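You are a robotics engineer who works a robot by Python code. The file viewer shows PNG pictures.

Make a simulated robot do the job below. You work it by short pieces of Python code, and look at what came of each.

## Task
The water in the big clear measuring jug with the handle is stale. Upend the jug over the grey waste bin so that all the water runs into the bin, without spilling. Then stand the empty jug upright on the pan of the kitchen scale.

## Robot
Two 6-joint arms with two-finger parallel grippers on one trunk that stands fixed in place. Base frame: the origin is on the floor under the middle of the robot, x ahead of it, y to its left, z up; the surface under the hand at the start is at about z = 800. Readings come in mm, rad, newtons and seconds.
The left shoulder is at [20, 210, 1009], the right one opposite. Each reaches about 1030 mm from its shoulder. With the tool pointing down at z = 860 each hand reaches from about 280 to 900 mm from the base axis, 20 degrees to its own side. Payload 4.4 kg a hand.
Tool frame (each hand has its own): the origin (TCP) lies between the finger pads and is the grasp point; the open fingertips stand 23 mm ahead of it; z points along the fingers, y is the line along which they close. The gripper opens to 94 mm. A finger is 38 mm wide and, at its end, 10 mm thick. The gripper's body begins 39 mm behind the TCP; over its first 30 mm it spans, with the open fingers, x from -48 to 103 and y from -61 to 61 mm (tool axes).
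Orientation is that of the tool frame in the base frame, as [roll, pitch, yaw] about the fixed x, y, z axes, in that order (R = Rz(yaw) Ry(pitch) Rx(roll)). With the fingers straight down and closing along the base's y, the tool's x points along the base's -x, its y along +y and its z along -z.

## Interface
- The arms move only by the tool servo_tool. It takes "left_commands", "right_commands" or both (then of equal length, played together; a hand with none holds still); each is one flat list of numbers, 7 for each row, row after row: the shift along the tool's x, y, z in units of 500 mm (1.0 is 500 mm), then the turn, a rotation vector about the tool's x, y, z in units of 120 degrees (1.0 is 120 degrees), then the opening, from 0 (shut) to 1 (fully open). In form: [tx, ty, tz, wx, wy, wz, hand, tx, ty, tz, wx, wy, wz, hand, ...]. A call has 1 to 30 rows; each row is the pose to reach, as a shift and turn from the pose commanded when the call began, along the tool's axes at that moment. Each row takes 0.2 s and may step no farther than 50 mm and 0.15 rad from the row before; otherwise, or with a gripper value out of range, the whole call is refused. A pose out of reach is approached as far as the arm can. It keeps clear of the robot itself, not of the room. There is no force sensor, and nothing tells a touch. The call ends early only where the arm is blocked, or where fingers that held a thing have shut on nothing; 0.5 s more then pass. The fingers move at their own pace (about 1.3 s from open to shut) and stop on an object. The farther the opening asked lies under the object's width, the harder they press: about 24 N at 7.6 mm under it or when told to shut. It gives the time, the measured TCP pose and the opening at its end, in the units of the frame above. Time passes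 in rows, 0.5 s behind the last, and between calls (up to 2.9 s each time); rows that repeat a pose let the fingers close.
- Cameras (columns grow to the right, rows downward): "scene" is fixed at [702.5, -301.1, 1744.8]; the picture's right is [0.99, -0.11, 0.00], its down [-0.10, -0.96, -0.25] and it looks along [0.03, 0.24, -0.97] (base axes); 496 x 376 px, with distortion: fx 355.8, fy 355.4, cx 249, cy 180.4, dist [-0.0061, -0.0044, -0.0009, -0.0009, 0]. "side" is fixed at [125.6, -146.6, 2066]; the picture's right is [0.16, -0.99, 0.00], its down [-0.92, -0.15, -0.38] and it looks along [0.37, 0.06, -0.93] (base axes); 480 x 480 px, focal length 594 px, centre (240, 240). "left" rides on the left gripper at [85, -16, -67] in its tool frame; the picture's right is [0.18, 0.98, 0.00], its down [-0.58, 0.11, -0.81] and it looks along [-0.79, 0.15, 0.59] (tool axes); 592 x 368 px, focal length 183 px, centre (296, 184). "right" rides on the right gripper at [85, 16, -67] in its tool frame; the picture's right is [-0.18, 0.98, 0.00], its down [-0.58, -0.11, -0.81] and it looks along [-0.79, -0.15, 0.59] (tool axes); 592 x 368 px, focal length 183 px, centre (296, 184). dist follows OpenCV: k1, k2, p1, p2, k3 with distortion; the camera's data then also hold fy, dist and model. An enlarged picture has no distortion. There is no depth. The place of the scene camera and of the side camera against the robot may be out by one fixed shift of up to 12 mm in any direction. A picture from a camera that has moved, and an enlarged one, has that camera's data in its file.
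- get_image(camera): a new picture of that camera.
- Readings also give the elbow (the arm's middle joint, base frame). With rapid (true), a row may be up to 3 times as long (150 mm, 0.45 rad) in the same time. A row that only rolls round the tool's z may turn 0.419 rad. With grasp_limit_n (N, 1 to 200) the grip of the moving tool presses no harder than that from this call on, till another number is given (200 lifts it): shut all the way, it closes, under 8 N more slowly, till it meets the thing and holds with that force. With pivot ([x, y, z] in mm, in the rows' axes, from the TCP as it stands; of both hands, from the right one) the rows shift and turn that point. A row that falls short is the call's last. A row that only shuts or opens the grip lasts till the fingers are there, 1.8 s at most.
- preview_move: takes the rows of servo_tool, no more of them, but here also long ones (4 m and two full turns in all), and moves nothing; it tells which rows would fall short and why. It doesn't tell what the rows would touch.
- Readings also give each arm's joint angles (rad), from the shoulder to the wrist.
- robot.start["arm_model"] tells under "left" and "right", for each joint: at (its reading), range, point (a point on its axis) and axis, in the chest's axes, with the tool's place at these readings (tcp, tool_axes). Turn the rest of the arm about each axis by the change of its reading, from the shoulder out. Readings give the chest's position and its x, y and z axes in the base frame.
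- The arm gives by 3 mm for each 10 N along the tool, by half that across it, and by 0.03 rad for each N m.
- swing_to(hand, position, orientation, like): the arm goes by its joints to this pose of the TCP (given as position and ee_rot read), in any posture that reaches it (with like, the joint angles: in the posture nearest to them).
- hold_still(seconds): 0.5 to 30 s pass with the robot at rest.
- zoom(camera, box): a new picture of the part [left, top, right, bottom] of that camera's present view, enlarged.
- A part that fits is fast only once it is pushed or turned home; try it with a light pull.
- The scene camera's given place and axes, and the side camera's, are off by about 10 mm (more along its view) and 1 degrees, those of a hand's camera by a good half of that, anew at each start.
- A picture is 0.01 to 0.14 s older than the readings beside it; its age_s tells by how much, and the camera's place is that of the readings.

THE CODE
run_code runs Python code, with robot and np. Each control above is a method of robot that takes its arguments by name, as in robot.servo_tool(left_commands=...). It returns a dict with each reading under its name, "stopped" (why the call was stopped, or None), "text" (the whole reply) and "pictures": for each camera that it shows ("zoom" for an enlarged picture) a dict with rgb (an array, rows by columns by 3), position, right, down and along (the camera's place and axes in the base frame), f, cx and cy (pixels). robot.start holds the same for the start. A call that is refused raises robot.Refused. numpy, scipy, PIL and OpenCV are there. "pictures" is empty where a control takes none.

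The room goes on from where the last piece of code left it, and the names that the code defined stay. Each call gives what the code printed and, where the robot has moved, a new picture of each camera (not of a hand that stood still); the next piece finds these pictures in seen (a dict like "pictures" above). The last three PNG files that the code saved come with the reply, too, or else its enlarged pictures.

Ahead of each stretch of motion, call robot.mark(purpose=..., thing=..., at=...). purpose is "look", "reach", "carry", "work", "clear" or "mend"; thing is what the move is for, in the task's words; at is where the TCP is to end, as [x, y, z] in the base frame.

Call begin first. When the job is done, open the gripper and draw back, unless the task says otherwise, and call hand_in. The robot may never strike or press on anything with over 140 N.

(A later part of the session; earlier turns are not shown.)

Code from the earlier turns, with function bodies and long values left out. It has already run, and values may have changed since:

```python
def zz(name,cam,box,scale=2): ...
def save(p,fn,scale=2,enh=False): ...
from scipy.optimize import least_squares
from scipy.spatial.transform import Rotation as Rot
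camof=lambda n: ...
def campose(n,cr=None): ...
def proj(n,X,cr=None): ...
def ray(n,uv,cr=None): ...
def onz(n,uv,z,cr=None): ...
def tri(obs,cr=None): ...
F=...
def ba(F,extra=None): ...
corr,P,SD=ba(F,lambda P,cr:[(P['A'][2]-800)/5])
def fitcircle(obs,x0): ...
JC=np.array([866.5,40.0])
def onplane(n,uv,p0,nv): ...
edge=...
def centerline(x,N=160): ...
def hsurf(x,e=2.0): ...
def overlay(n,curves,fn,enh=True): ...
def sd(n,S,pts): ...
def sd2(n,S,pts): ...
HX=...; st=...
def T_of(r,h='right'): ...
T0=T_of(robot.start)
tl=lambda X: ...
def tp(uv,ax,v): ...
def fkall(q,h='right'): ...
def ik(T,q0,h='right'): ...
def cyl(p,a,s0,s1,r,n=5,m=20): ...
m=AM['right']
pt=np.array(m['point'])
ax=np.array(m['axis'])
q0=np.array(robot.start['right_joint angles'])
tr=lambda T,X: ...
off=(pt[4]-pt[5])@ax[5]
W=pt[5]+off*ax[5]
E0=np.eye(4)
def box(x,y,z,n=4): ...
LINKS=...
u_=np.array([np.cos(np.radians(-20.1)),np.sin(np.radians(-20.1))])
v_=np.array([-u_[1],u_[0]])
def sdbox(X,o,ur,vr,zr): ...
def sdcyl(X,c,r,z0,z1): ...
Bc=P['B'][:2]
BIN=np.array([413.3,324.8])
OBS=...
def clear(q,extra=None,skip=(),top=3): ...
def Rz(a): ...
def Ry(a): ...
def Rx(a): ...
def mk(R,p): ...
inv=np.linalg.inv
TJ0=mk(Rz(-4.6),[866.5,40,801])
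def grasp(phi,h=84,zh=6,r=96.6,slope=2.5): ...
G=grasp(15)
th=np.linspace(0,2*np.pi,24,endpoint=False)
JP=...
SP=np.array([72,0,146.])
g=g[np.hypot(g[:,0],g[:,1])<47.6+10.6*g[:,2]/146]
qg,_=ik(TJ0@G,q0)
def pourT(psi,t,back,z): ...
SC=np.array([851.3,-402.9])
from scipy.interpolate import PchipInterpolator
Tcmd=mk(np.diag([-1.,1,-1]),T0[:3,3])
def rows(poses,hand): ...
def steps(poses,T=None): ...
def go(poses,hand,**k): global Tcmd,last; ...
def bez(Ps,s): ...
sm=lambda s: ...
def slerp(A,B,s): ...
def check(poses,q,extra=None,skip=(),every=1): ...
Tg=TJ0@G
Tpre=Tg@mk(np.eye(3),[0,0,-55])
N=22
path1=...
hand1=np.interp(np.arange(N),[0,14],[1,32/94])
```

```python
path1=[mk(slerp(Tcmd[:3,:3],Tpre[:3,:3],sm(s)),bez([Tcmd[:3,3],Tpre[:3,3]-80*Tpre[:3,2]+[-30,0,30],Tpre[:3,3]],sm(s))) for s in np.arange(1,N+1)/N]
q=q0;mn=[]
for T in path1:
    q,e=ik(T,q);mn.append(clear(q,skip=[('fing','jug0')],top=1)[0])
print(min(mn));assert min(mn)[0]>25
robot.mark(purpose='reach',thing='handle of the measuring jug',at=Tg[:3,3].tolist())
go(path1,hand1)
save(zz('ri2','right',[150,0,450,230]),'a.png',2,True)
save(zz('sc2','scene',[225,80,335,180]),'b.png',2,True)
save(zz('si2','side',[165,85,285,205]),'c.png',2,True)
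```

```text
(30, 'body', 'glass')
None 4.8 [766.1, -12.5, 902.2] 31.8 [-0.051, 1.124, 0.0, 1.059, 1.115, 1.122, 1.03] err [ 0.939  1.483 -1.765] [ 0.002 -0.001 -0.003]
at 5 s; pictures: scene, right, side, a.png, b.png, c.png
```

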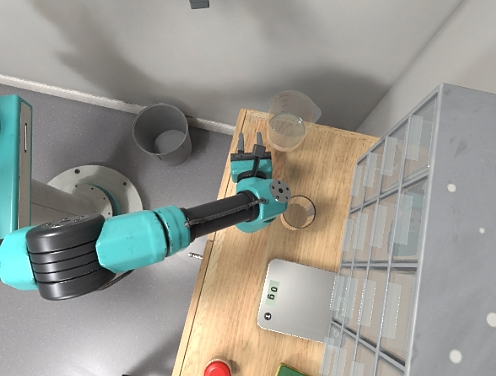

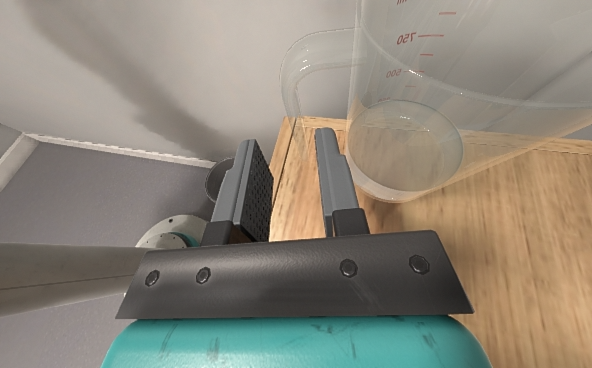

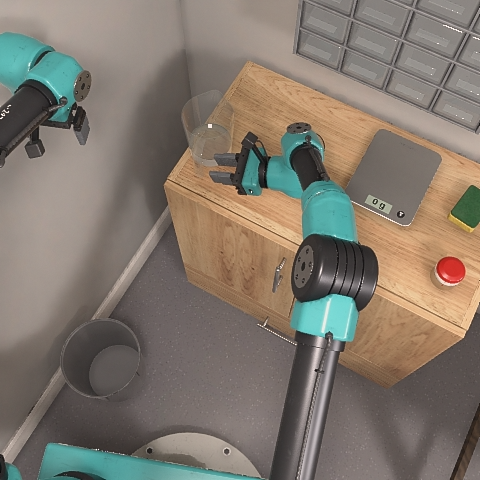

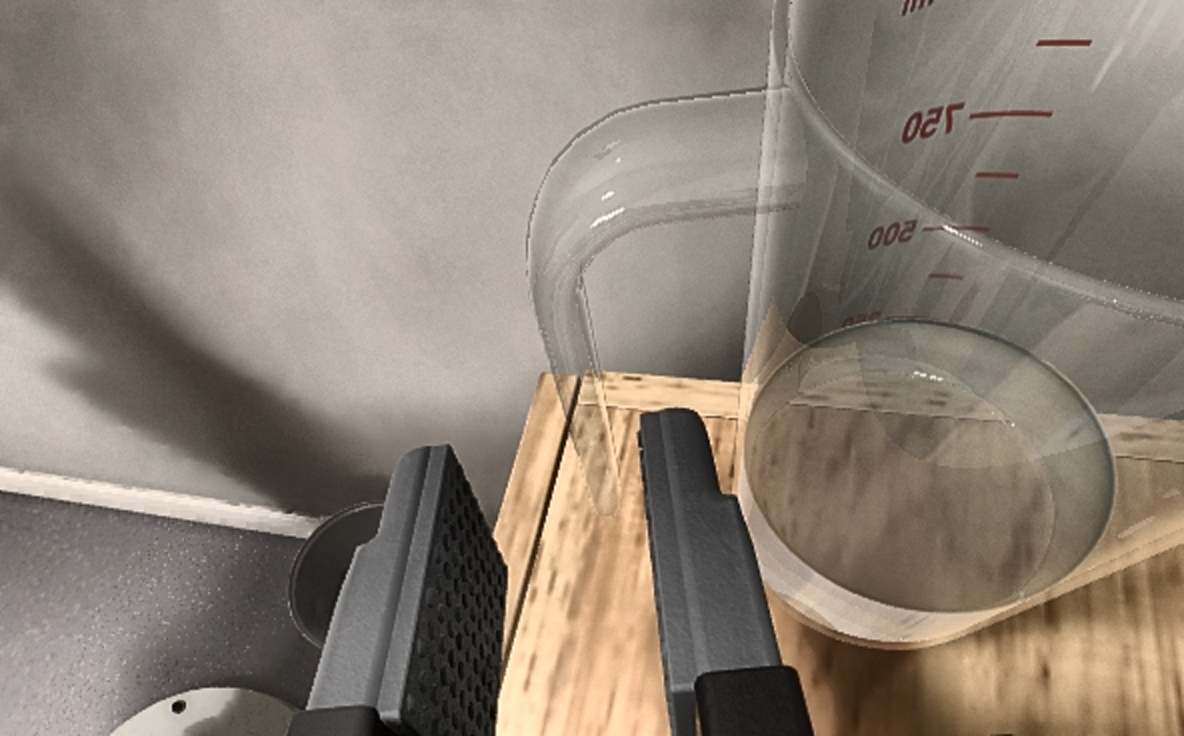

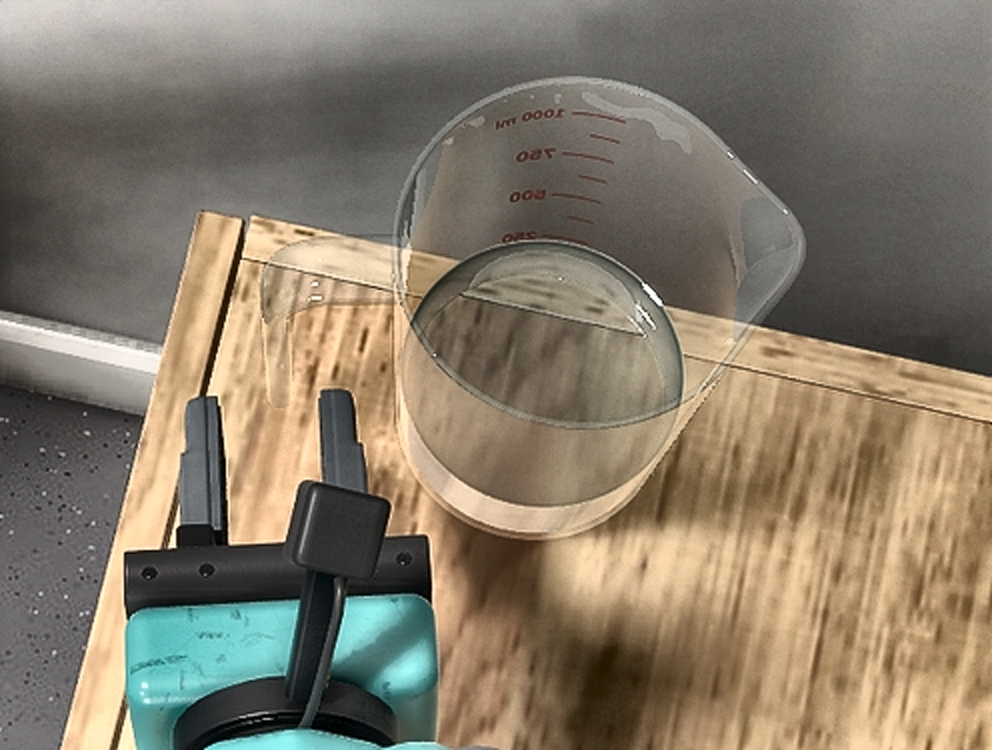

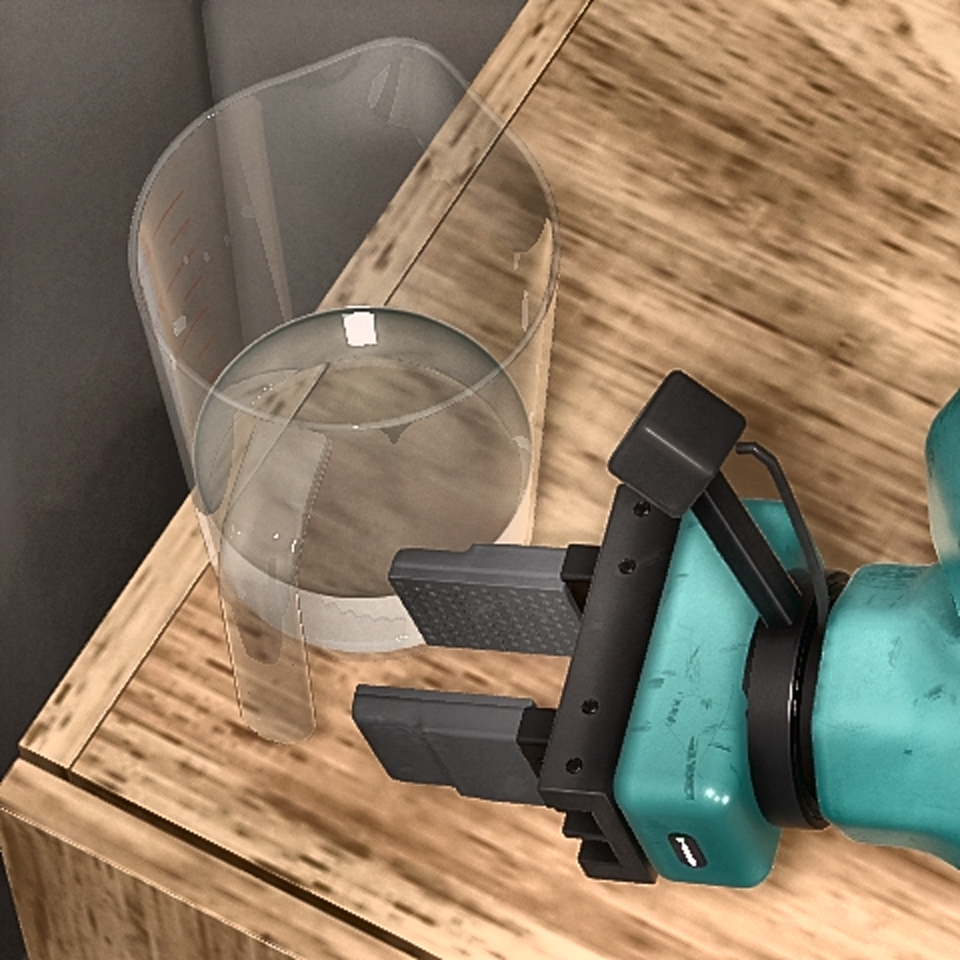

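```python
T1=T_of(last)
F['A']['ri2']=(581,372);F['B']['ri2']=(541,374);F['C']['ri2']=(574,403)
F['m3']=dict(ri2=(970,116),sc=(534,205),ri=(705,419));F['m4']=dict(ri2=(1052,114),sc=(601,215),ri=(651,455))
F['fi']=dict(ri2=(642,413),sc2=(320,392),si2=(389,578));F['fo']=dict(ri2=(447,445),sc2=(217,396),si2=(357,686))
F['s1']=dict(sc2=(149,572),si2=(575,766));F['s2']=dict(sc2=(403,558),si2=(641,509))
t1=lambda X:tr(inv(T1),X)
def ex(P,cr):
    a,b=t1(P['fi']),t1(P['fo']);c,d=t1(P['s1']),t1(P['s2'])
    return [(a[0]-19)/1.5,(b[0]-19)/1.5,(a[1]+b[1])/1,(a[2]-22.5)/1.5,(b[2]-22.5)/1.5,(c[1]+d[1])/1]
corr,P,SD=ba(F,ex)
print(corr)
for k in F: print(k,P[k],SD[k],tri(F[k])[1])
print([t1(P[k]) for k in('fi','fo','s1','s2')])
b=fitcircle(dict(sc_bin=[(214,330),(490,75),(734,300),(465,559),(300,144),(680,455),(280,487),(670,150)],si_bin=[(135,490),(520,114),(832,420),(450,808),(250,226),(740,675),(200,690),(740,205)]),[400,300,300,120]);print('bin',b)
r=fitcircle(dict(sc=[(309,330),(550,102),(550,572),(400,162),(400,510),(660,130),(680,545),(335,434)],si=[(185,270),(420,470),(655,255),(220,175),(240,395),(580,420),(630,175),(640,340)]),[850,50,950,60]);print('rim',r)
w=fitcircle(dict(sc=[(322,490),(510,321),(696,495),(510,676),(400,354),(640,380),(380,626)],si=[(256,495),(440,335),(622,490),(440,652),(320,371),(560,609)],ri2=[(745,450),(915,319),(1116,480),(960,612)]),[850,50,830,50]);print('water',w)
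print('spout',tri(dict(sc=(858,322),si=(487,41))))
JC=(w[0][:2]+r[0][:2])/2
edge['ri2']=[(740,91),(660,100),(590,126),(545,175),(527,250),(538,320),(560,390),(585,475),(618,490),(605,400),(590,320),(583,275),(610,240),(660,221),(740,212)]
for e in (2,3):
    f=lambda x:np.concatenate([sd2(n,hsurf(x,e)[np.r_[0:80:4,-1]],edge[n]) for n in edge])
    J=lambda x:np.stack([(f(x+st*v)-f(x-st*v))/(2*st@v) for v in np.eye(9)],1)
    s=least_squares(f,HX,J,x_scale=st,loss='soft_l1',f_scale=2,max_nfev=25);print(e,s.cost,s.x)
HX=s.x;S=hsurf(HX,3)
print(t1(S.mean(1))[::10])
overlay('ri2',[(r,(255,0,0)) for r in S[::8]],'a.png')
```

```text
cost 18.502074222723696
{'scene': array([17.301, -7.234, 20.423, -0.02 ,  0.011,  0.012]), 'side': array([ 3.28 , -5.253, 18.362,  0.005,  0.   ,  0.   ]), 'right': array([ 3.046, -4.623,  7.657,  0.002,  0.008,  0.006]), 'left': array([-1.037,  1.297,  1.474, -0.003, -0.002, -0.002])}
A [775.858 127.821 800.06 ] [0.879 1.506 1.681] [0.0, 0.4, 0.6, 0.4, 1.2]
B [756.909 133.111 797.295] [0.835 1.511 1.743] [0.2, 0.1, 0.4, 0.1, 0.3]
C [769.823 111.495 800.084] [0.839 1.473 1.69 ] [0.3, 0.1, 0.1, 0.3]
D [ 758.04  -422.052  819.096] [2.536 1.724 2.883] [0.0, 0.2, 0.1]
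E [ 777.818 -402.64   817.856] [2.469 1.581 2.508] [0.2, 0.3, 0.2]
F [ 775.868 -338.17   817.862] [2.169 1.281 2.511] [0.1, 0.1]
G [ 798.412 -346.329  817.862] [2.289 1.308 2.51 ] [0.1, 0.1]
H [ 755.499 -394.569  817.839] [2.364 1.556 2.522] [0.1, 0.1]
I [ 628.686 -218.358  797.309] [1.692 1.352 1.807] [2.0, 1.0, 1.2]
r1 [395.992 206.873 174.051] [ 2.972  5.522 14.554] [0.0, 0.0]
r2 [395.992 206.873 174.051] [ 2.972  5.522 14.554] [0.0, 0.0]
m1 [894.874  91.582 921.267] [0.975 1.375 1.221] [0.1, 0.1, 0.1]
m2 [877.564  96.594 921.316] [0.977 1.347 1.223] [0.2, 0.3, 0.2]
sh [ 953.947 -130.288 1078.913] [3.354 2.407 5.607] [1.8, 1.8]
m3 [877.214  94.723 895.461] [0.977 1.443 1.265] [0.3, 0.1, 0.2]
m4 [894.058  89.915 895.025] [1.048 1.474 1.244] [0.2, 0.3, 0.3]
fi [784.194  12.917 914.965] [0.66  0.974 1.113] [0.5, 0.4, 0.2]
fo [750.178  15.587 913.307] [0.645 0.995 1.105] [0.3, 0.3, 0.2]
s1 [722.051 -48.671 938.49 ] [0.68  1.132 2.082] [0.1, 0.1]
s2 [800.27  -54.275 941.573] [0.76  1.074 2.001] [0.1, 0.1]
[array([18.557, 16.64 , 22.696]), array([ 18.467, -17.521,  22.754]), array([ 26.555, -39.427, -48.021]), array([ 26.2  ,  39.051, -47.451])]
bin (array([420.116, 320.047, 271.476, 119.475]), np.float64(0.6694019391816539))
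rim (array([869.699,  38.705, 942.977,  59.306]), np.float64(1.1436031233875497))
water (array([868.712,  38.659, 839.427,  49.84 ]), np.float64(0.8693679118133559))
spout (array([940.735,  34.257, 942.425]), [0.3, 0.3])
2 455.99452665675653 [ -0.082  97.03  935.094  94.267 834.885  22.213  11.591   4.745 933.581]
3 468.4699306827898 [ -0.082  97.506 935.97   93.98  833.325  24.785  10.875   4.189 933.08 ]
[[ 43.257  45.202  49.695]
 [ 43.762  40.663  49.58 ]
 [ 44.266  36.123  49.464]
 [ 44.771  31.583  49.348]
 [ 45.348  26.25   49.217]
 [ 44.647  15.543  49.452]
 [ 40.44    8.037  50.617]
 [ 32.725   3.733  52.711]
 [ 22.125   2.572  55.568]
 [ 12.6     2.462  58.13 ]
 [  3.076   2.351  60.693]
 [ -6.448   2.24   63.255]
 [-15.972   2.13   65.818]
 [-25.497   2.019  68.38 ]
 [-35.021   1.909  70.943]
 [-44.545   1.798  73.505]]
at 5 s; pictures: a.png
```

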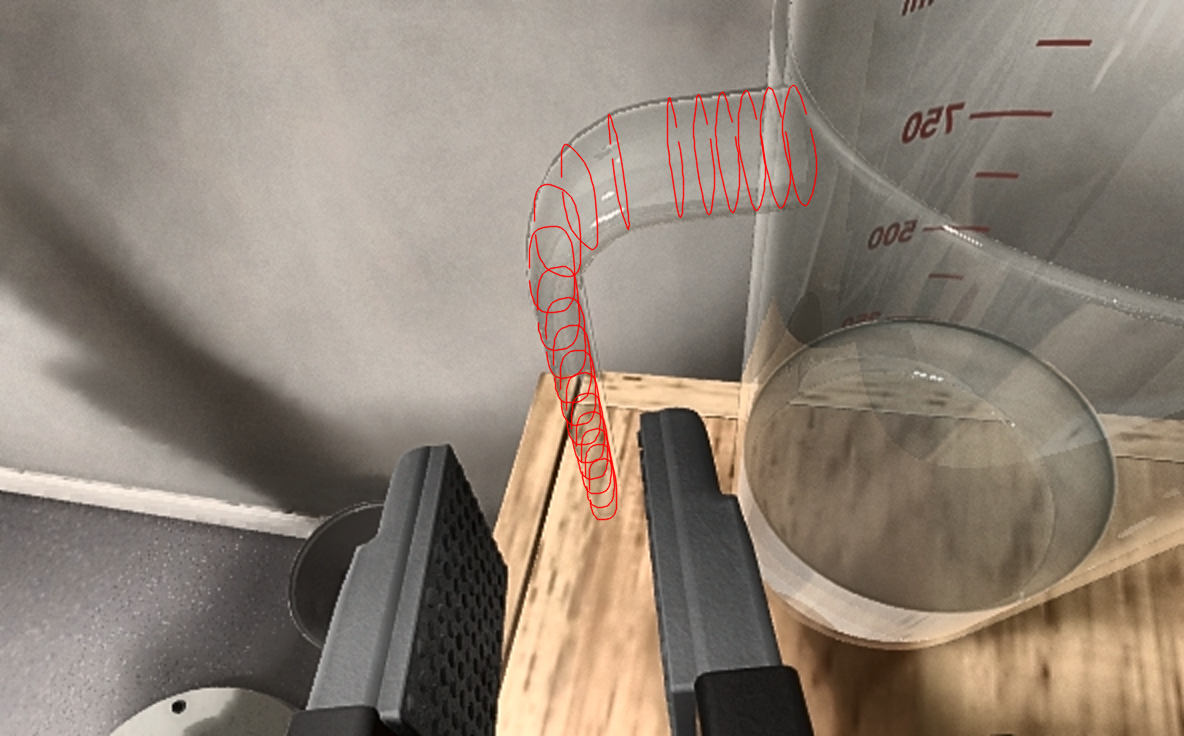

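```python
Ta=Tcmd.copy();d=np.array([-2,2.6,57.5])
p2=[Ta@mk(np.eye(3),d*sm(s)) for s in np.arange(1,7)/6]
robot.mark(purpose='reach',thing='handle of the measuring jug',at=p2[-1][:3,3].tolist())
go(p2+[p2[-1]],[32/94]*6+[0])
Tgc=Tcmd.copy();Tgm=T_of(last)
save(zz('ri3','right',[200,0,592,250]),'a.png',2,True)
save(zz('sc3','scene',[225,80,335,180]),'b.png',2,True)
save(zz('si3','side',[165,85,285,205]),'c.png',2,True)
```

```text
None 7.1 [773.9, 41.8, 885.1] 10.0 [-0.108, 1.196, 0.0, 0.993, 1.143, 1.073, 1.051] err [ 0.464  1.554 -1.919] [ 0.001 -0.002  0.003]
at 7 s; pictures: scene, right, side, a.png, b.png, c.png
```

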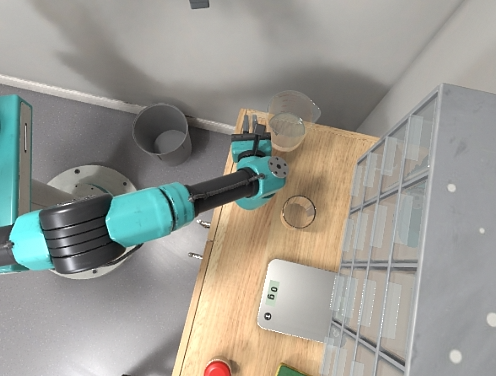

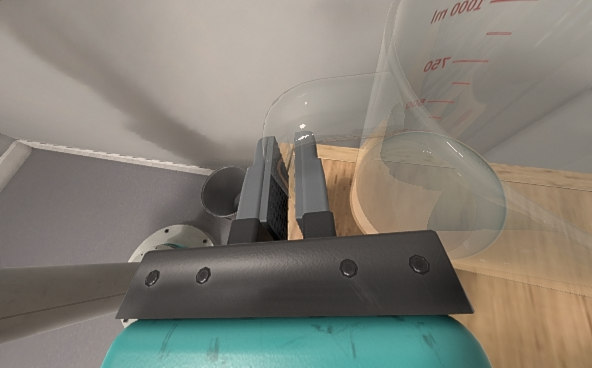

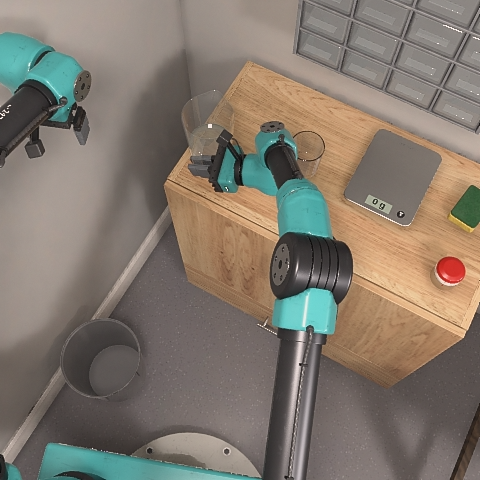

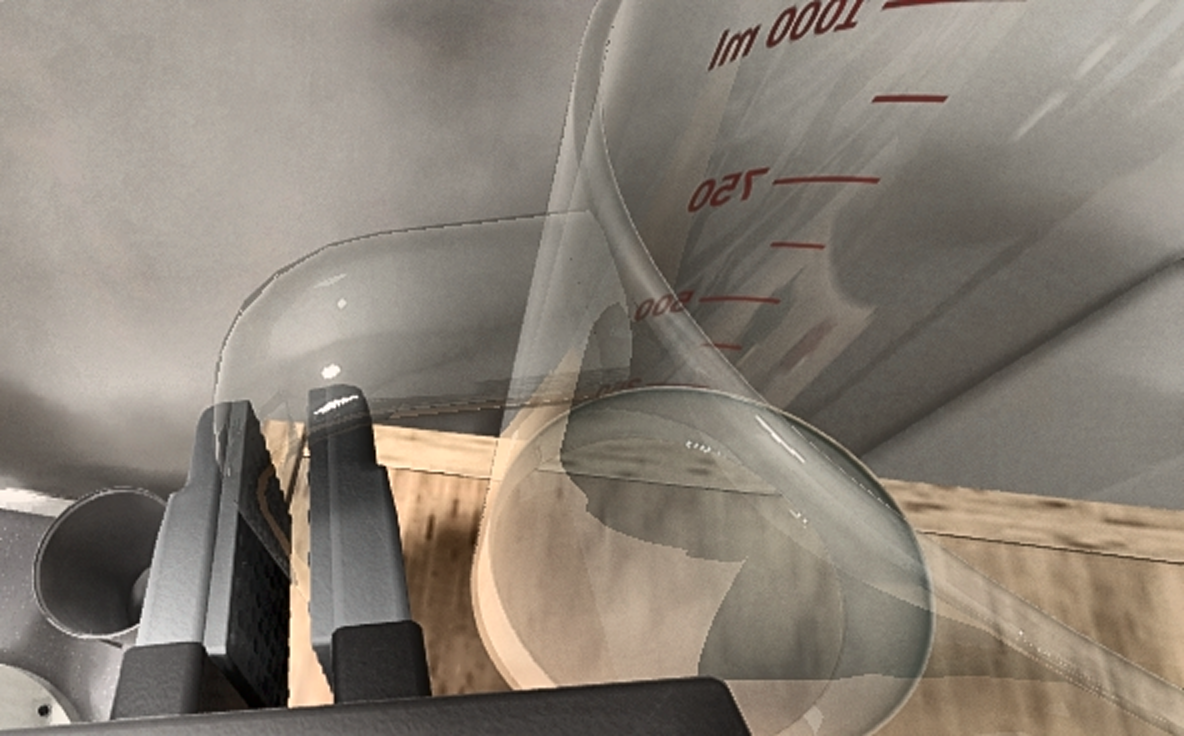

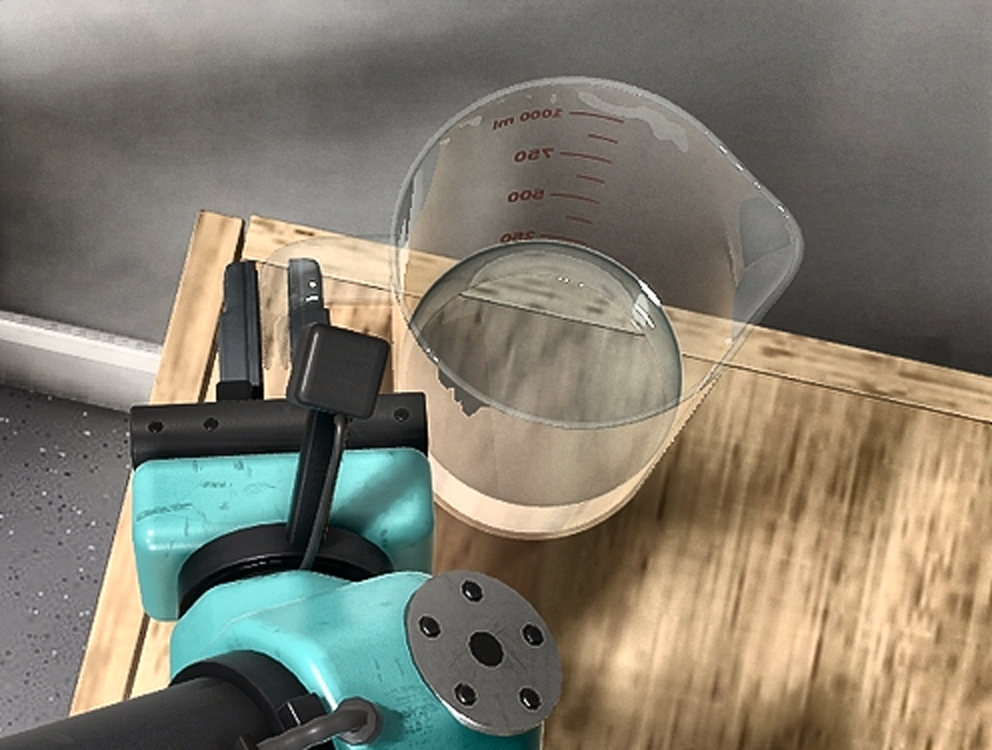

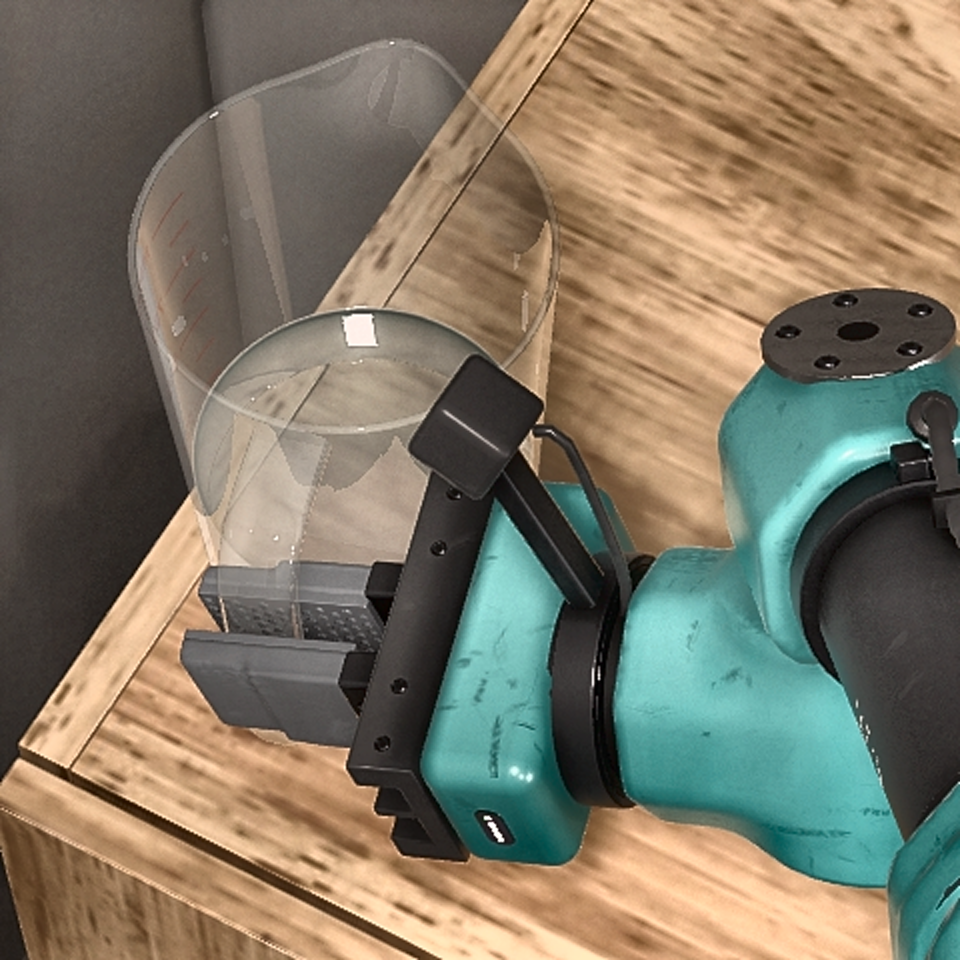

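```python
TJ0=mk(Rz(-4.3),[868.8,38.6,800]);G=inv(TJ0)@Tgm;print(G)
p3=[mk(Tgc[:3,:3],Tgc[:3,3]+bez([[0,0,0],[0,0,28],[-12,0,45]],sm(s))) for s in np.arange(1,7)/6]
robot.mark(purpose='carry',thing='measuring jug to the grey waste bin',at=[260,360,510])
go(p3,0)
save(zz('ri4','right',[200,0,592,250]),'a.png',2,True)
save(zz('sc4','scene',[225,70,335,170]),'b.png',2,True)
save(zz('le4','left',[20,35,230,180]),'c.png',2,True)
```

```text
[[ -0.038   0.999   0.015 -94.873]
 [  0.261  -0.005   0.965  -3.924]
 [  0.965   0.041  -0.26   85.1  ]
 [  0.      0.      0.      1.   ]]
None 8.7 [761.8, 43.1, 930.1] 10.0 [-0.131, 1.112, 0.0, 1.061, 1.141, 1.068, 1.075] err [ 0.806  1.351 -0.678] [ 0.004 -0.002  0.001]
at 9 s; pictures: scene, right, side, a.png, b.png, c.png
```

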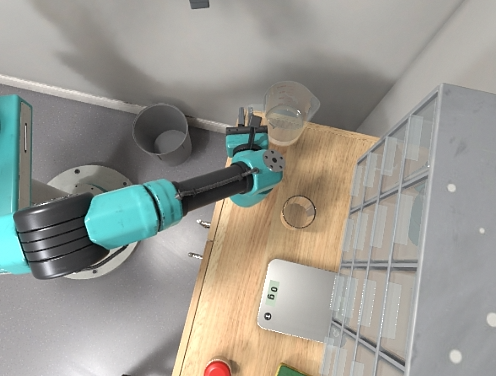

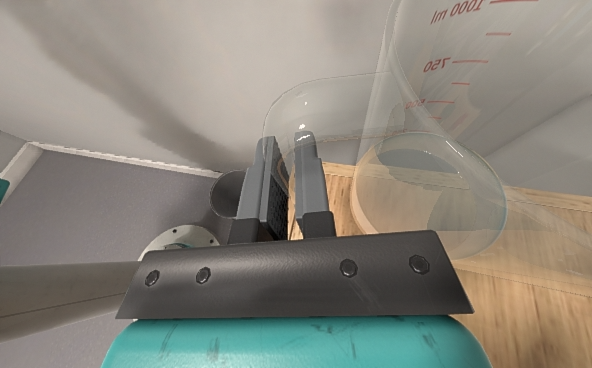

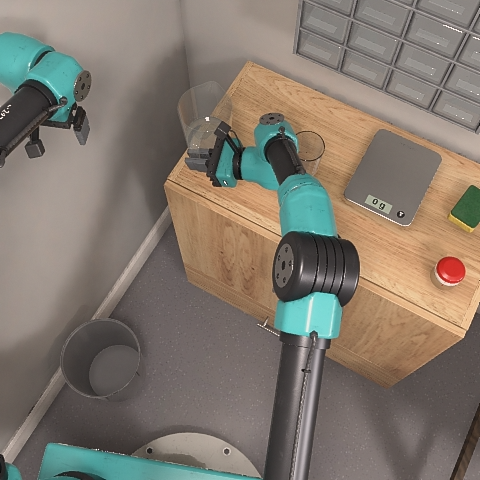

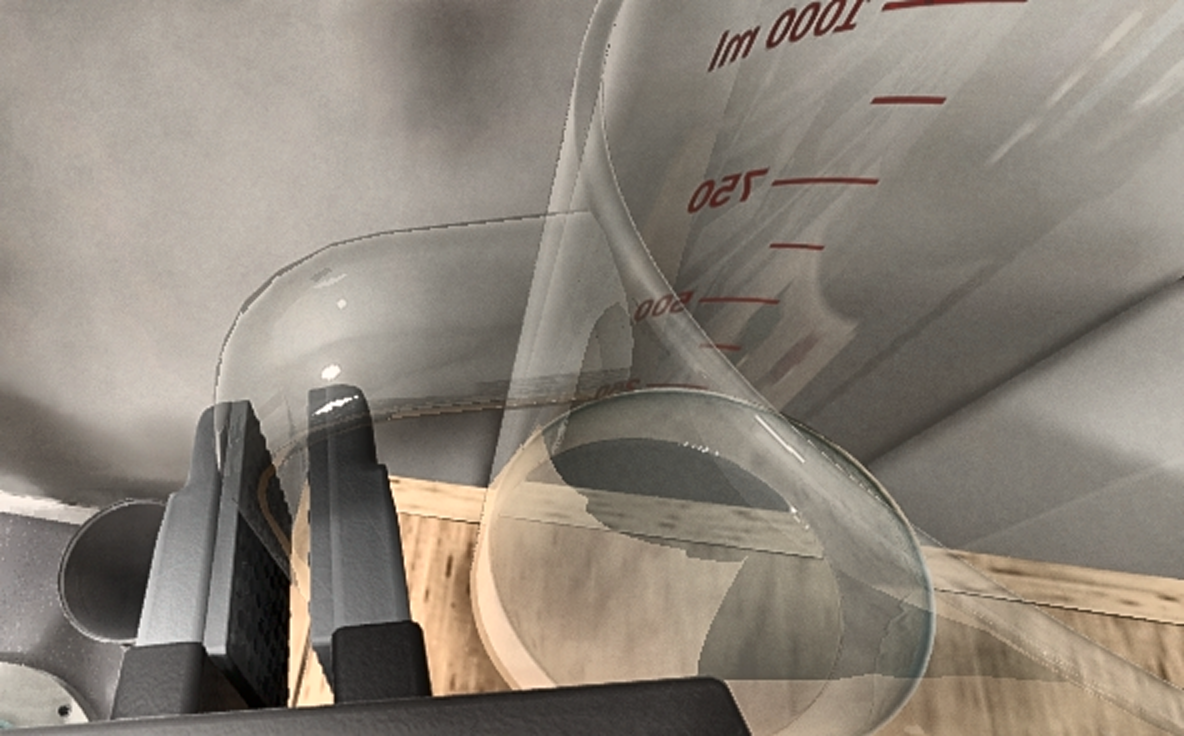

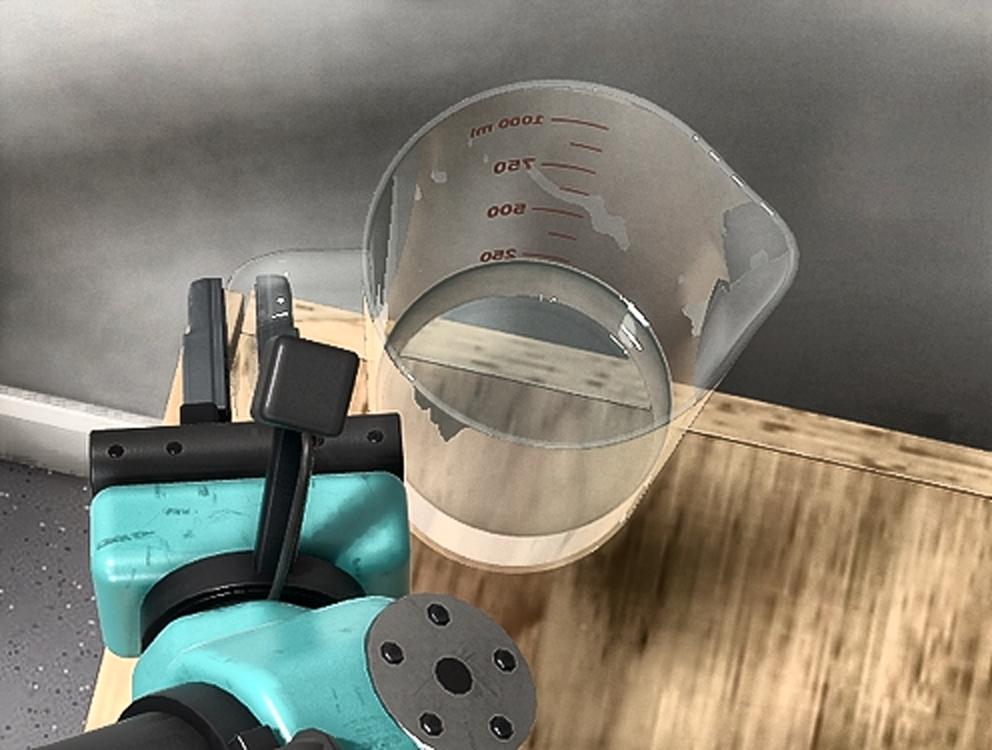

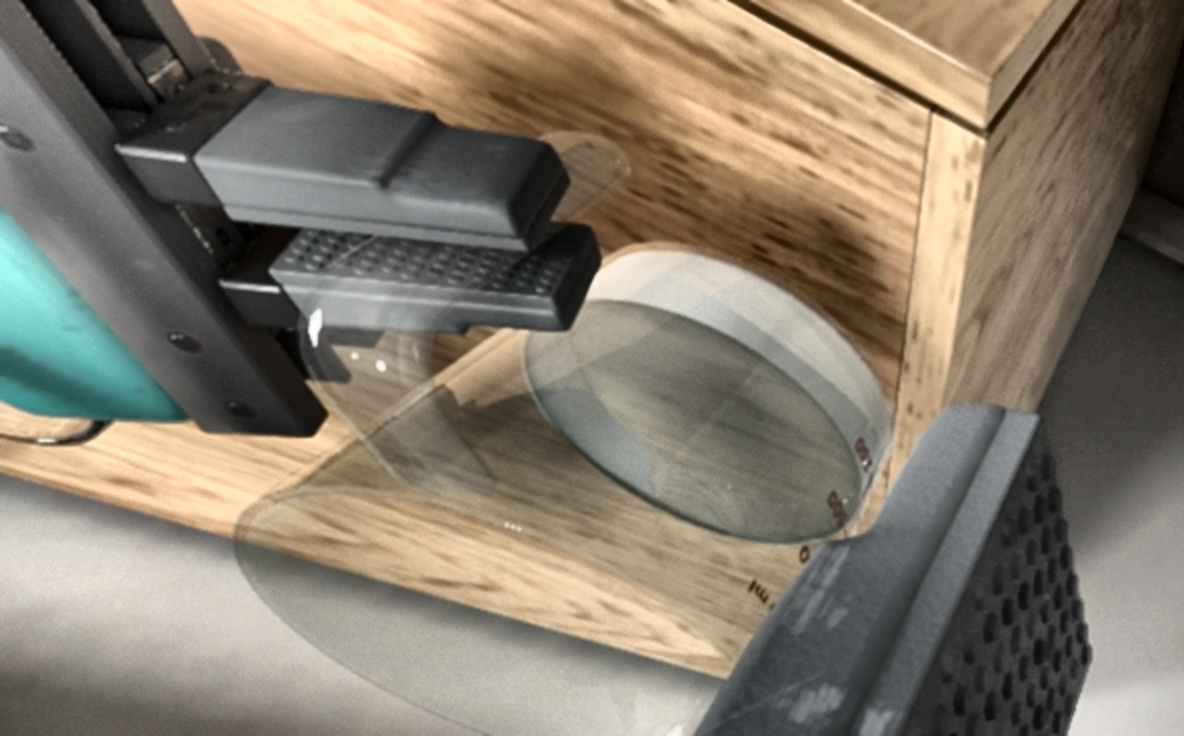

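```python
OBS.pop('jug0',None)
print('bin',fitcircle(dict(sc_bin=[(214,330),(490,75),(734,300),(465,559),(300,144),(680,455),(280,487),(670,150)],si_bin=[(135,490),(520,114),(832,420),(450,808),(250,226),(740,675),(200,690),(740,205)],ri3=[(33,575),(120,486),(100,639),(60,513)]),[400,300,300,120]))
BIN=np.array([419.,321]);OBS['bin']=lambda X:sdcyl(X,BIN,122,0,275)
SP=np.array([72,0,143.]);JT=tr(inv(G),JP);SK=[]
def pourT(t,psi,lam,back,z):
    R=Rz(psi)@Rx(-lam)@Ry(t);s=np.r_[BIN,z]-back*Rz(psi)[:,0]
    return mk(R,s-R@SP)@G
KEY=np.array([[35,-12,3,40,455],[55,-13,7,35,372],[70,-14,10,32,336],[90,-16,13,28,322],[120,-20,14,25,335],[150,-26,12,35,385],[170,-31,8,45,445]],float)
KI=PchipInterpolator(KEY[:,0],KEY[:,1:])
PT=lambda t:pourT(t,*KI(t))
qn=np.array(last['right_joint angles'])
q=qn.copy();q[4]=2.3
check([PT(t) for t in (35,45,55,62,70,80,90,105,120,135,150,160,170)],q,JT)
Ta=Tcmd.copy();Tb=PT(35)
N=26
path4=[]
Ra=(Ta@inv(G))[:3,:3];e0=Rot.from_matrix(Ra).as_euler('ZXY',degrees=True)
for s in np.arange(1,N+1)/N:
    u=sm(s);w=sm(np.clip((s-.5)/.5,0,1))
    R=Rz(e0[0]+(-12-e0[0])*u)@Rx(e0[1]*(1-u)-3*w)@Ry(e0[2]*(1-u)+35*w)@G[:3,:3]
    path4.append(mk(R,bez([Ta[:3,3],[470,150,950],[300,300,820],Tb[:3,3]],u)))
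print(steps(path4).max(0));check(path4,qn,JT)
```

```text
bin (array([420.358, 321.375, 268.314, 119.688]), np.float64(2.857074823273038))
0 [213. 363. 503.] [-0.688  1.973  0.     1.525  2.468  1.212  0.294] 0.0 [(78, 'jug', 'bin'), (85, 'w2', 'trunk'), (89, 'jug', 'wall')]
1 [228. 366. 485.] [-0.649  2.     0.     1.438  2.39   1.143  0.514] 0.0 [(58, 'jug', 'bin'), (84, 'jug', 'wall'), (101, 'w2', 'trunk')]
2 [247. 370. 475.] [-0.615  2.011  0.     1.36   2.312  1.085  0.749] 0.0 [(51, 'jug', 'bin'), (79, 'jug', 'wall'), (120, 'fing', 'wall')]
3 [264. 372. 471.] [-0.594  2.014  0.     1.308  2.259  1.049  0.919] 0.0 [(48, 'jug', 'bin'), (76, 'jug', 'wall'), (111, 'fing', 'wall')]
4 [285. 375. 472.] [-0.572  2.009  0.     1.258  2.203  1.019  1.116] 0.0 [(47, 'jug', 'bin'), (72, 'jug', 'wall'), (100, 'fing', 'wall')]
5 [314. 378. 478.] [-0.545  1.994  0.     1.208  2.144  0.993  1.359] 0.0 [(52, 'jug', 'bin'), (66, 'jug', 'wall'), (86, 'fing', 'wall')]
6 [346. 377. 485.] [-0.514  1.981  0.     1.159  2.093  0.986  1.592] 0.0 [(47, 'jug', 'bin'), (63, 'jug', 'wall'), (75, 'fing', 'wall')]
7 [394. 369. 498.] [-0.457  1.965  0.     1.097  2.04   1.005  1.91 ] 0.0 [(50, 'jug', 'bin'), (61, 'jug', 'wall'), (67, 'fing', 'wall')]
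8 [440. 354. 504.] [-0.393  1.963  0.     1.035  2.019  1.036  2.199] 0.0 [(56, 'jug', 'wall'), (59, 'jug', 'bin'), (67, 'fing', 'wall')]
9 [477. 333. 510.] [-0.33   1.963  0.     1.01   2.049  1.091  2.433] 0.0 [(50, 'jug', 'wall'), (77, 'jug', 'bin'), (78, 'fing', 'wall')]
10 [502. 307. 516.] [-0.271  1.957  0.     1.031  2.12   1.167  2.619] 0.0 [(51, 'jug', 'wall'), (97, 'fing', 'wall'), (107, 'jug', 'bin')]
11 [512. 289. 522.] [-0.236  1.952  0.     1.066  2.182  1.237  2.728] 0.0 [(57, 'jug', 'wall'), (109, 'fing', 'wall'), (123, 'fb', 'pulls')]
12 [517. 272. 531.] [-0.21   1.945  0.     1.119  2.254  1.328  2.827] 0.0 [(68, 'jug', 'wall'), (115, 'fb', 'pulls'), (117, 'el', 'pulls')]
[44.265  0.071]
0 [757.  45. 929.] [-0.133  1.104  0.     1.084  1.153  1.057  1.057] 0.0 [(43, 'jug', 'cab'), (64, 'w2', 'glass'), (85, 'w3', 'glass')]
1 [746.  49. 930.] [-0.139  1.085  0.     1.132  1.172  1.039  1.028] 0.0 [(44, 'jug', 'cab'), (76, 'w2', 'glass'), (93, 'body', 'cab')]
2 [729.  56. 931.] [-0.149  1.059  0.     1.204  1.203  1.013  0.983] 0.0 [(45, 'jug', 'cab'), (94, 'body', 'cab'), (94, 'w2', 'glass')]
3 [706.  64. 931.] [-0.162  1.028  0.     1.291  1.246  0.981  0.923] 0.0 [(45, 'jug', 'cab'), (96, 'body', 'cab'), (107, 'fing', 'cab')]
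4 [680.  76. 931.] [-0.179  0.998  0.     1.388  1.303  0.947  0.85 ] 0.0 [(45, 'jug', 'cab'), (97, 'body', 'cab'), (109, 'fing', 'cab')]
5 [649.  89. 929.] [-0.199  0.971  0.     1.489  1.373  0.913  0.763] 0.0 [(43, 'jug', 'cab'), (98, 'body', 'cab'), (113, 'jug', 'lhand')]
6 [616. 104. 926.] [-0.222  0.951  0.     1.589  1.458  0.883  0.663] 0.0 [(40, 'jug', 'cab'), (107, 'jug', 'lhand'), (108, 'body', 'cab')]
7 [582. 121. 920.] [-0.248  0.941  0.     1.686  1.559  0.861  0.547] 0.0 [(37, 'jug', 'cab'), (108, 'jug', 'lhand'), (120, 'cam', 'lhand')]
8 [546. 139. 911.] [-0.275  0.945  0.     1.778  1.675  0.849  0.418] 0.0 [(60, 'jug', 'cab'), (116, 'jug', 'lhand'), (123, 'cam', 'lhand')]
9 [511. 159. 899.] [-0.306  0.963  0.     1.862  1.801  0.853  0.278] 0.0 [(95, 'jug', 'cab'), (128, 'jug', 'lhand'), (133, 'cam', 'lhand')]
10 [476. 179. 884.] [-0.338  0.998  0.     1.936  1.933  0.875  0.134] 0.0 [(134, 'jug', 'cab'), (143, 'jug', 'lhand'), (151, 'cam', 'lhand')]
11 [442. 199. 865.] [-0.374  1.049  0.     1.997  2.062  0.915 -0.004] 0.0 [(159, 'jug', 'wall'), (162, 'jug', 'lhand'), (171, 'jug', 'cab')]
12 [410. 220. 843.] [-0.412  1.116  0.     2.042  2.179  0.972 -0.126] 0.0 [(152, 'jug', 'wall'), (186, 'jug', 'lhand'), (199, 'w1', 'pulls')]
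13 [381. 240. 817.] [-0.454  1.194  0.     2.067  2.277  1.037 -0.211] 0.0 [(144, 'jug', 'wall'), (171, 'w2', 'trunk'), (194, 'fing', 'wall')]
14 [353. 259. 788.] [-0.496  1.279  0.     2.069  2.352  1.099 -0.25 ] 0.0 [(135, 'jug', 'wall'), (146, 'w2', 'trunk'), (182, 'w3', 'trunk')]
15 [328. 277. 757.] [-0.537  1.368  0.     2.051  2.409  1.152 -0.25 ] 0.0 [(126, 'w2', 'trunk'), (127, 'jug', 'wall'), (168, 'w3', 'trunk')]
16 [305. 294. 724.] [-0.574  1.457  0.     2.015  2.449  1.193 -0.221] 0.0 [(112, 'w2', 'trunk'), (119, 'jug', 'wall'), (157, 'w3', 'trunk')]
17 [285. 309. 690.] [-0.607  1.544  0.     1.965  2.476  1.222 -0.169] 0.0 [(102, 'w2', 'trunk'), (112, 'jug', 'wall'), (151, 'w3', 'trunk')]
18 [268. 322. 655.] [-0.633  1.628  0.     1.902  2.492  1.238 -0.103] 0.0 [(95, 'w2', 'trunk'), (106, 'jug', 'wall'), (147, 'w3', 'trunk')]
19 [253. 333. 622.] [-0.654  1.706  0.     1.833  2.498  1.245 -0.028] 0.0 [(91, 'w2', 'trunk'), (101, 'jug', 'wall'), (144, 'w3', 'trunk')]
20 [241. 343. 590.] [-0.668  1.778  0.     1.76   2.498  1.244  0.049] 0.0 [(88, 'w2', 'trunk'), (97, 'jug', 'wall'), (143, 'w3', 'trunk')]
21 [231. 350. 562.] [-0.678  1.842  0.     1.689  2.493  1.237  0.124] 0.0 [(86, 'w2', 'trunk'), (94, 'jug', 'wall'), (143, 'fing', 'wall')]
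22 [223. 356. 538.] [-0.683  1.896  0.     1.625  2.485  1.229  0.191] 0.0 [(85, 'w2', 'trunk'), (91, 'jug', 'wall'), (116, 'jug', 'bin')]
23 [218. 360. 519.] [-0.686  1.938  0.     1.572  2.477  1.22   0.245] 0.0 [(85, 'w2', 'trunk'), (90, 'jug', 'wall'), (95, 'jug', 'bin')]
24 [215. 362. 508.] [-0.688  1.964  0.     1.538  2.471  1.214  0.281] 0.0 [(82, 'jug', 'bin'), (85, 'w2', 'trunk'), (89, 'jug', 'wall')]
25 [213. 363. 503.] [-0.688  1.973  0.     1.525  2.468  1.212  0.294] 0.0 [(78, 'jug', 'bin'), (85, 'w2', 'trunk'), (89, 'jug', 'wall')]
at 9 s; pictures: none, as the robot has not moved
```

```python
KEY=np.array([[35,-12,3,40,455],[55,-13,7,36,372],[70,-14,10,33,336],[90,-16,11,30,322],[120,-20,11,30,338],[150,-26,9,40,385],[172,-31,6,52,440]],float)
KI=PchipInterpolator(KEY[:,0],KEY[:,1:])
pp=[PT(t) for t in (45,55,62,70,80,90,105,120,135,150,160,172)]
q=qn.copy();q[4]=2.3;check(pp,q,JT)
print(robot.preview_move(right_commands=rows(path4[1::2]+pp,0))['text'])
```

```text
0 [227. 366. 485.] [-0.65   2.     0.     1.438  2.391  1.144  0.514] 0.0 [(59, 'jug', 'bin'), (84, 'jug', 'wall'), (101, 'w2', 'trunk')]
1 [246. 370. 475.] [-0.617  2.011  0.     1.361  2.315  1.086  0.748] 0.0 [(52, 'jug', 'bin'), (80, 'jug', 'wall'), (121, 'fing', 'wall')]
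2 [263. 373. 471.] [-0.597  2.014  0.     1.309  2.263  1.048  0.919] 0.0 [(48, 'jug', 'bin'), (76, 'jug', 'wall'), (111, 'fing', 'wall')]
3 [284. 375. 472.] [-0.573  2.01   0.     1.259  2.206  1.02   1.115] 0.0 [(47, 'jug', 'bin'), (72, 'jug', 'wall'), (100, 'fing', 'wall')]
4 [312. 375. 479.] [-0.539  1.998  0.     1.212  2.143  1.016  1.346] 0.0 [(52, 'jug', 'bin'), (68, 'jug', 'wall'), (90, 'fing', 'wall')]
5 [342. 372. 487.] [-0.502  1.987  0.     1.168  2.092  1.027  1.565] 0.0 [(47, 'jug', 'bin'), (65, 'jug', 'wall'), (82, 'fing', 'wall')]
6 [387. 362. 501.] [-0.444  1.97   0.     1.118  2.045  1.063  1.87 ] 0.0 [(51, 'jug', 'bin'), (64, 'jug', 'wall'), (76, 'fing', 'wall')]
7 [432. 347. 509.] [-0.381  1.965  0.     1.063  2.028  1.101  2.155] 0.0 [(62, 'jug', 'bin'), (62, 'jug', 'wall'), (77, 'fing', 'wall')]
8 [469. 327. 514.] [-0.319  1.967  0.     1.032  2.055  1.156  2.395] 0.0 [(57, 'jug', 'wall'), (80, 'jug', 'bin'), (86, 'fing', 'wall')]
9 [494. 303. 518.] [-0.262  1.971  0.     1.034  2.117  1.229  2.597] 0.0 [(58, 'jug', 'wall'), (103, 'fing', 'wall'), (107, 'jug', 'bin')]
10 [506. 287. 518.] [-0.23   1.977  0.     1.046  2.171  1.284  2.722] 0.0 [(63, 'jug', 'wall'), (112, 'fing', 'wall'), (124, 'el', 'pulls')]
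11 [511. 271. 521.] [-0.202  1.983  0.     1.079  2.251  1.365  2.86 ] 0.0 [(72, 'jug', 'wall'), (119, 'el', 'pulls'), (119, 'fb', 'pulls')]
every row is in reach
at 9 s; pictures: scene, side
```

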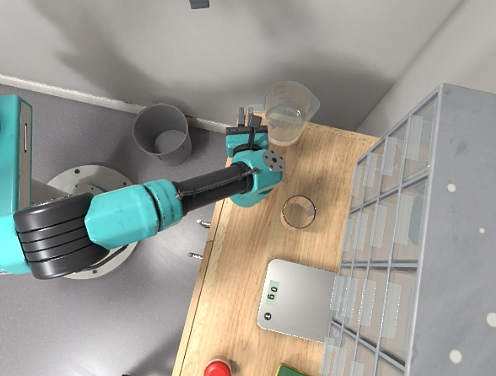

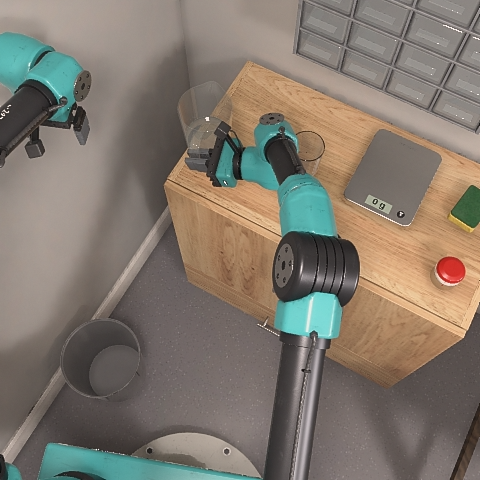

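```python
robot.mark(purpose='carry',thing='measuring jug to the grey waste bin',at=path4[-1][:3,3].tolist())
go(path4,0)
def circ(c,r): 
    a=np.linspace(0,2*np.pi,60);return np.array(c)+r*np.c_[np.cos(a),np.sin(a),0*a]
def show(n,fn,enh=False):
    TJ=T_of(last)@inv(G);s=tr(TJ,SP)
    overlay(n,[(circ([*BIN,269],120),(0,255,0)),(circ([*BIN,269],4),(0,255,0)),(np.array([s,[s[0],s[1],269]]),(255,0,0)),(tr(TJ,circ([0,0,143],59.5)),(255,255,0))],fn,enh)
zz('ri5','right',[150,0,592,275]);zz('sc5','scene',[70,65,220,180]);zz('si5','side',[10,300,160,450])
show('ri5','a.png');show('sc5','b.png');show('si5','c.png')
```

```text
None 14.2 [213.9, 363.5, 505.0] 10.0 [-0.691, 1.974, 0.0, 1.524, 2.466, 1.21, 0.293] err [ 1.588 -0.481 -0.185] [ 0.002 -0.002 -0.005]
at 14 s; pictures: scene, right, side, a.png, b.png, c.png
```

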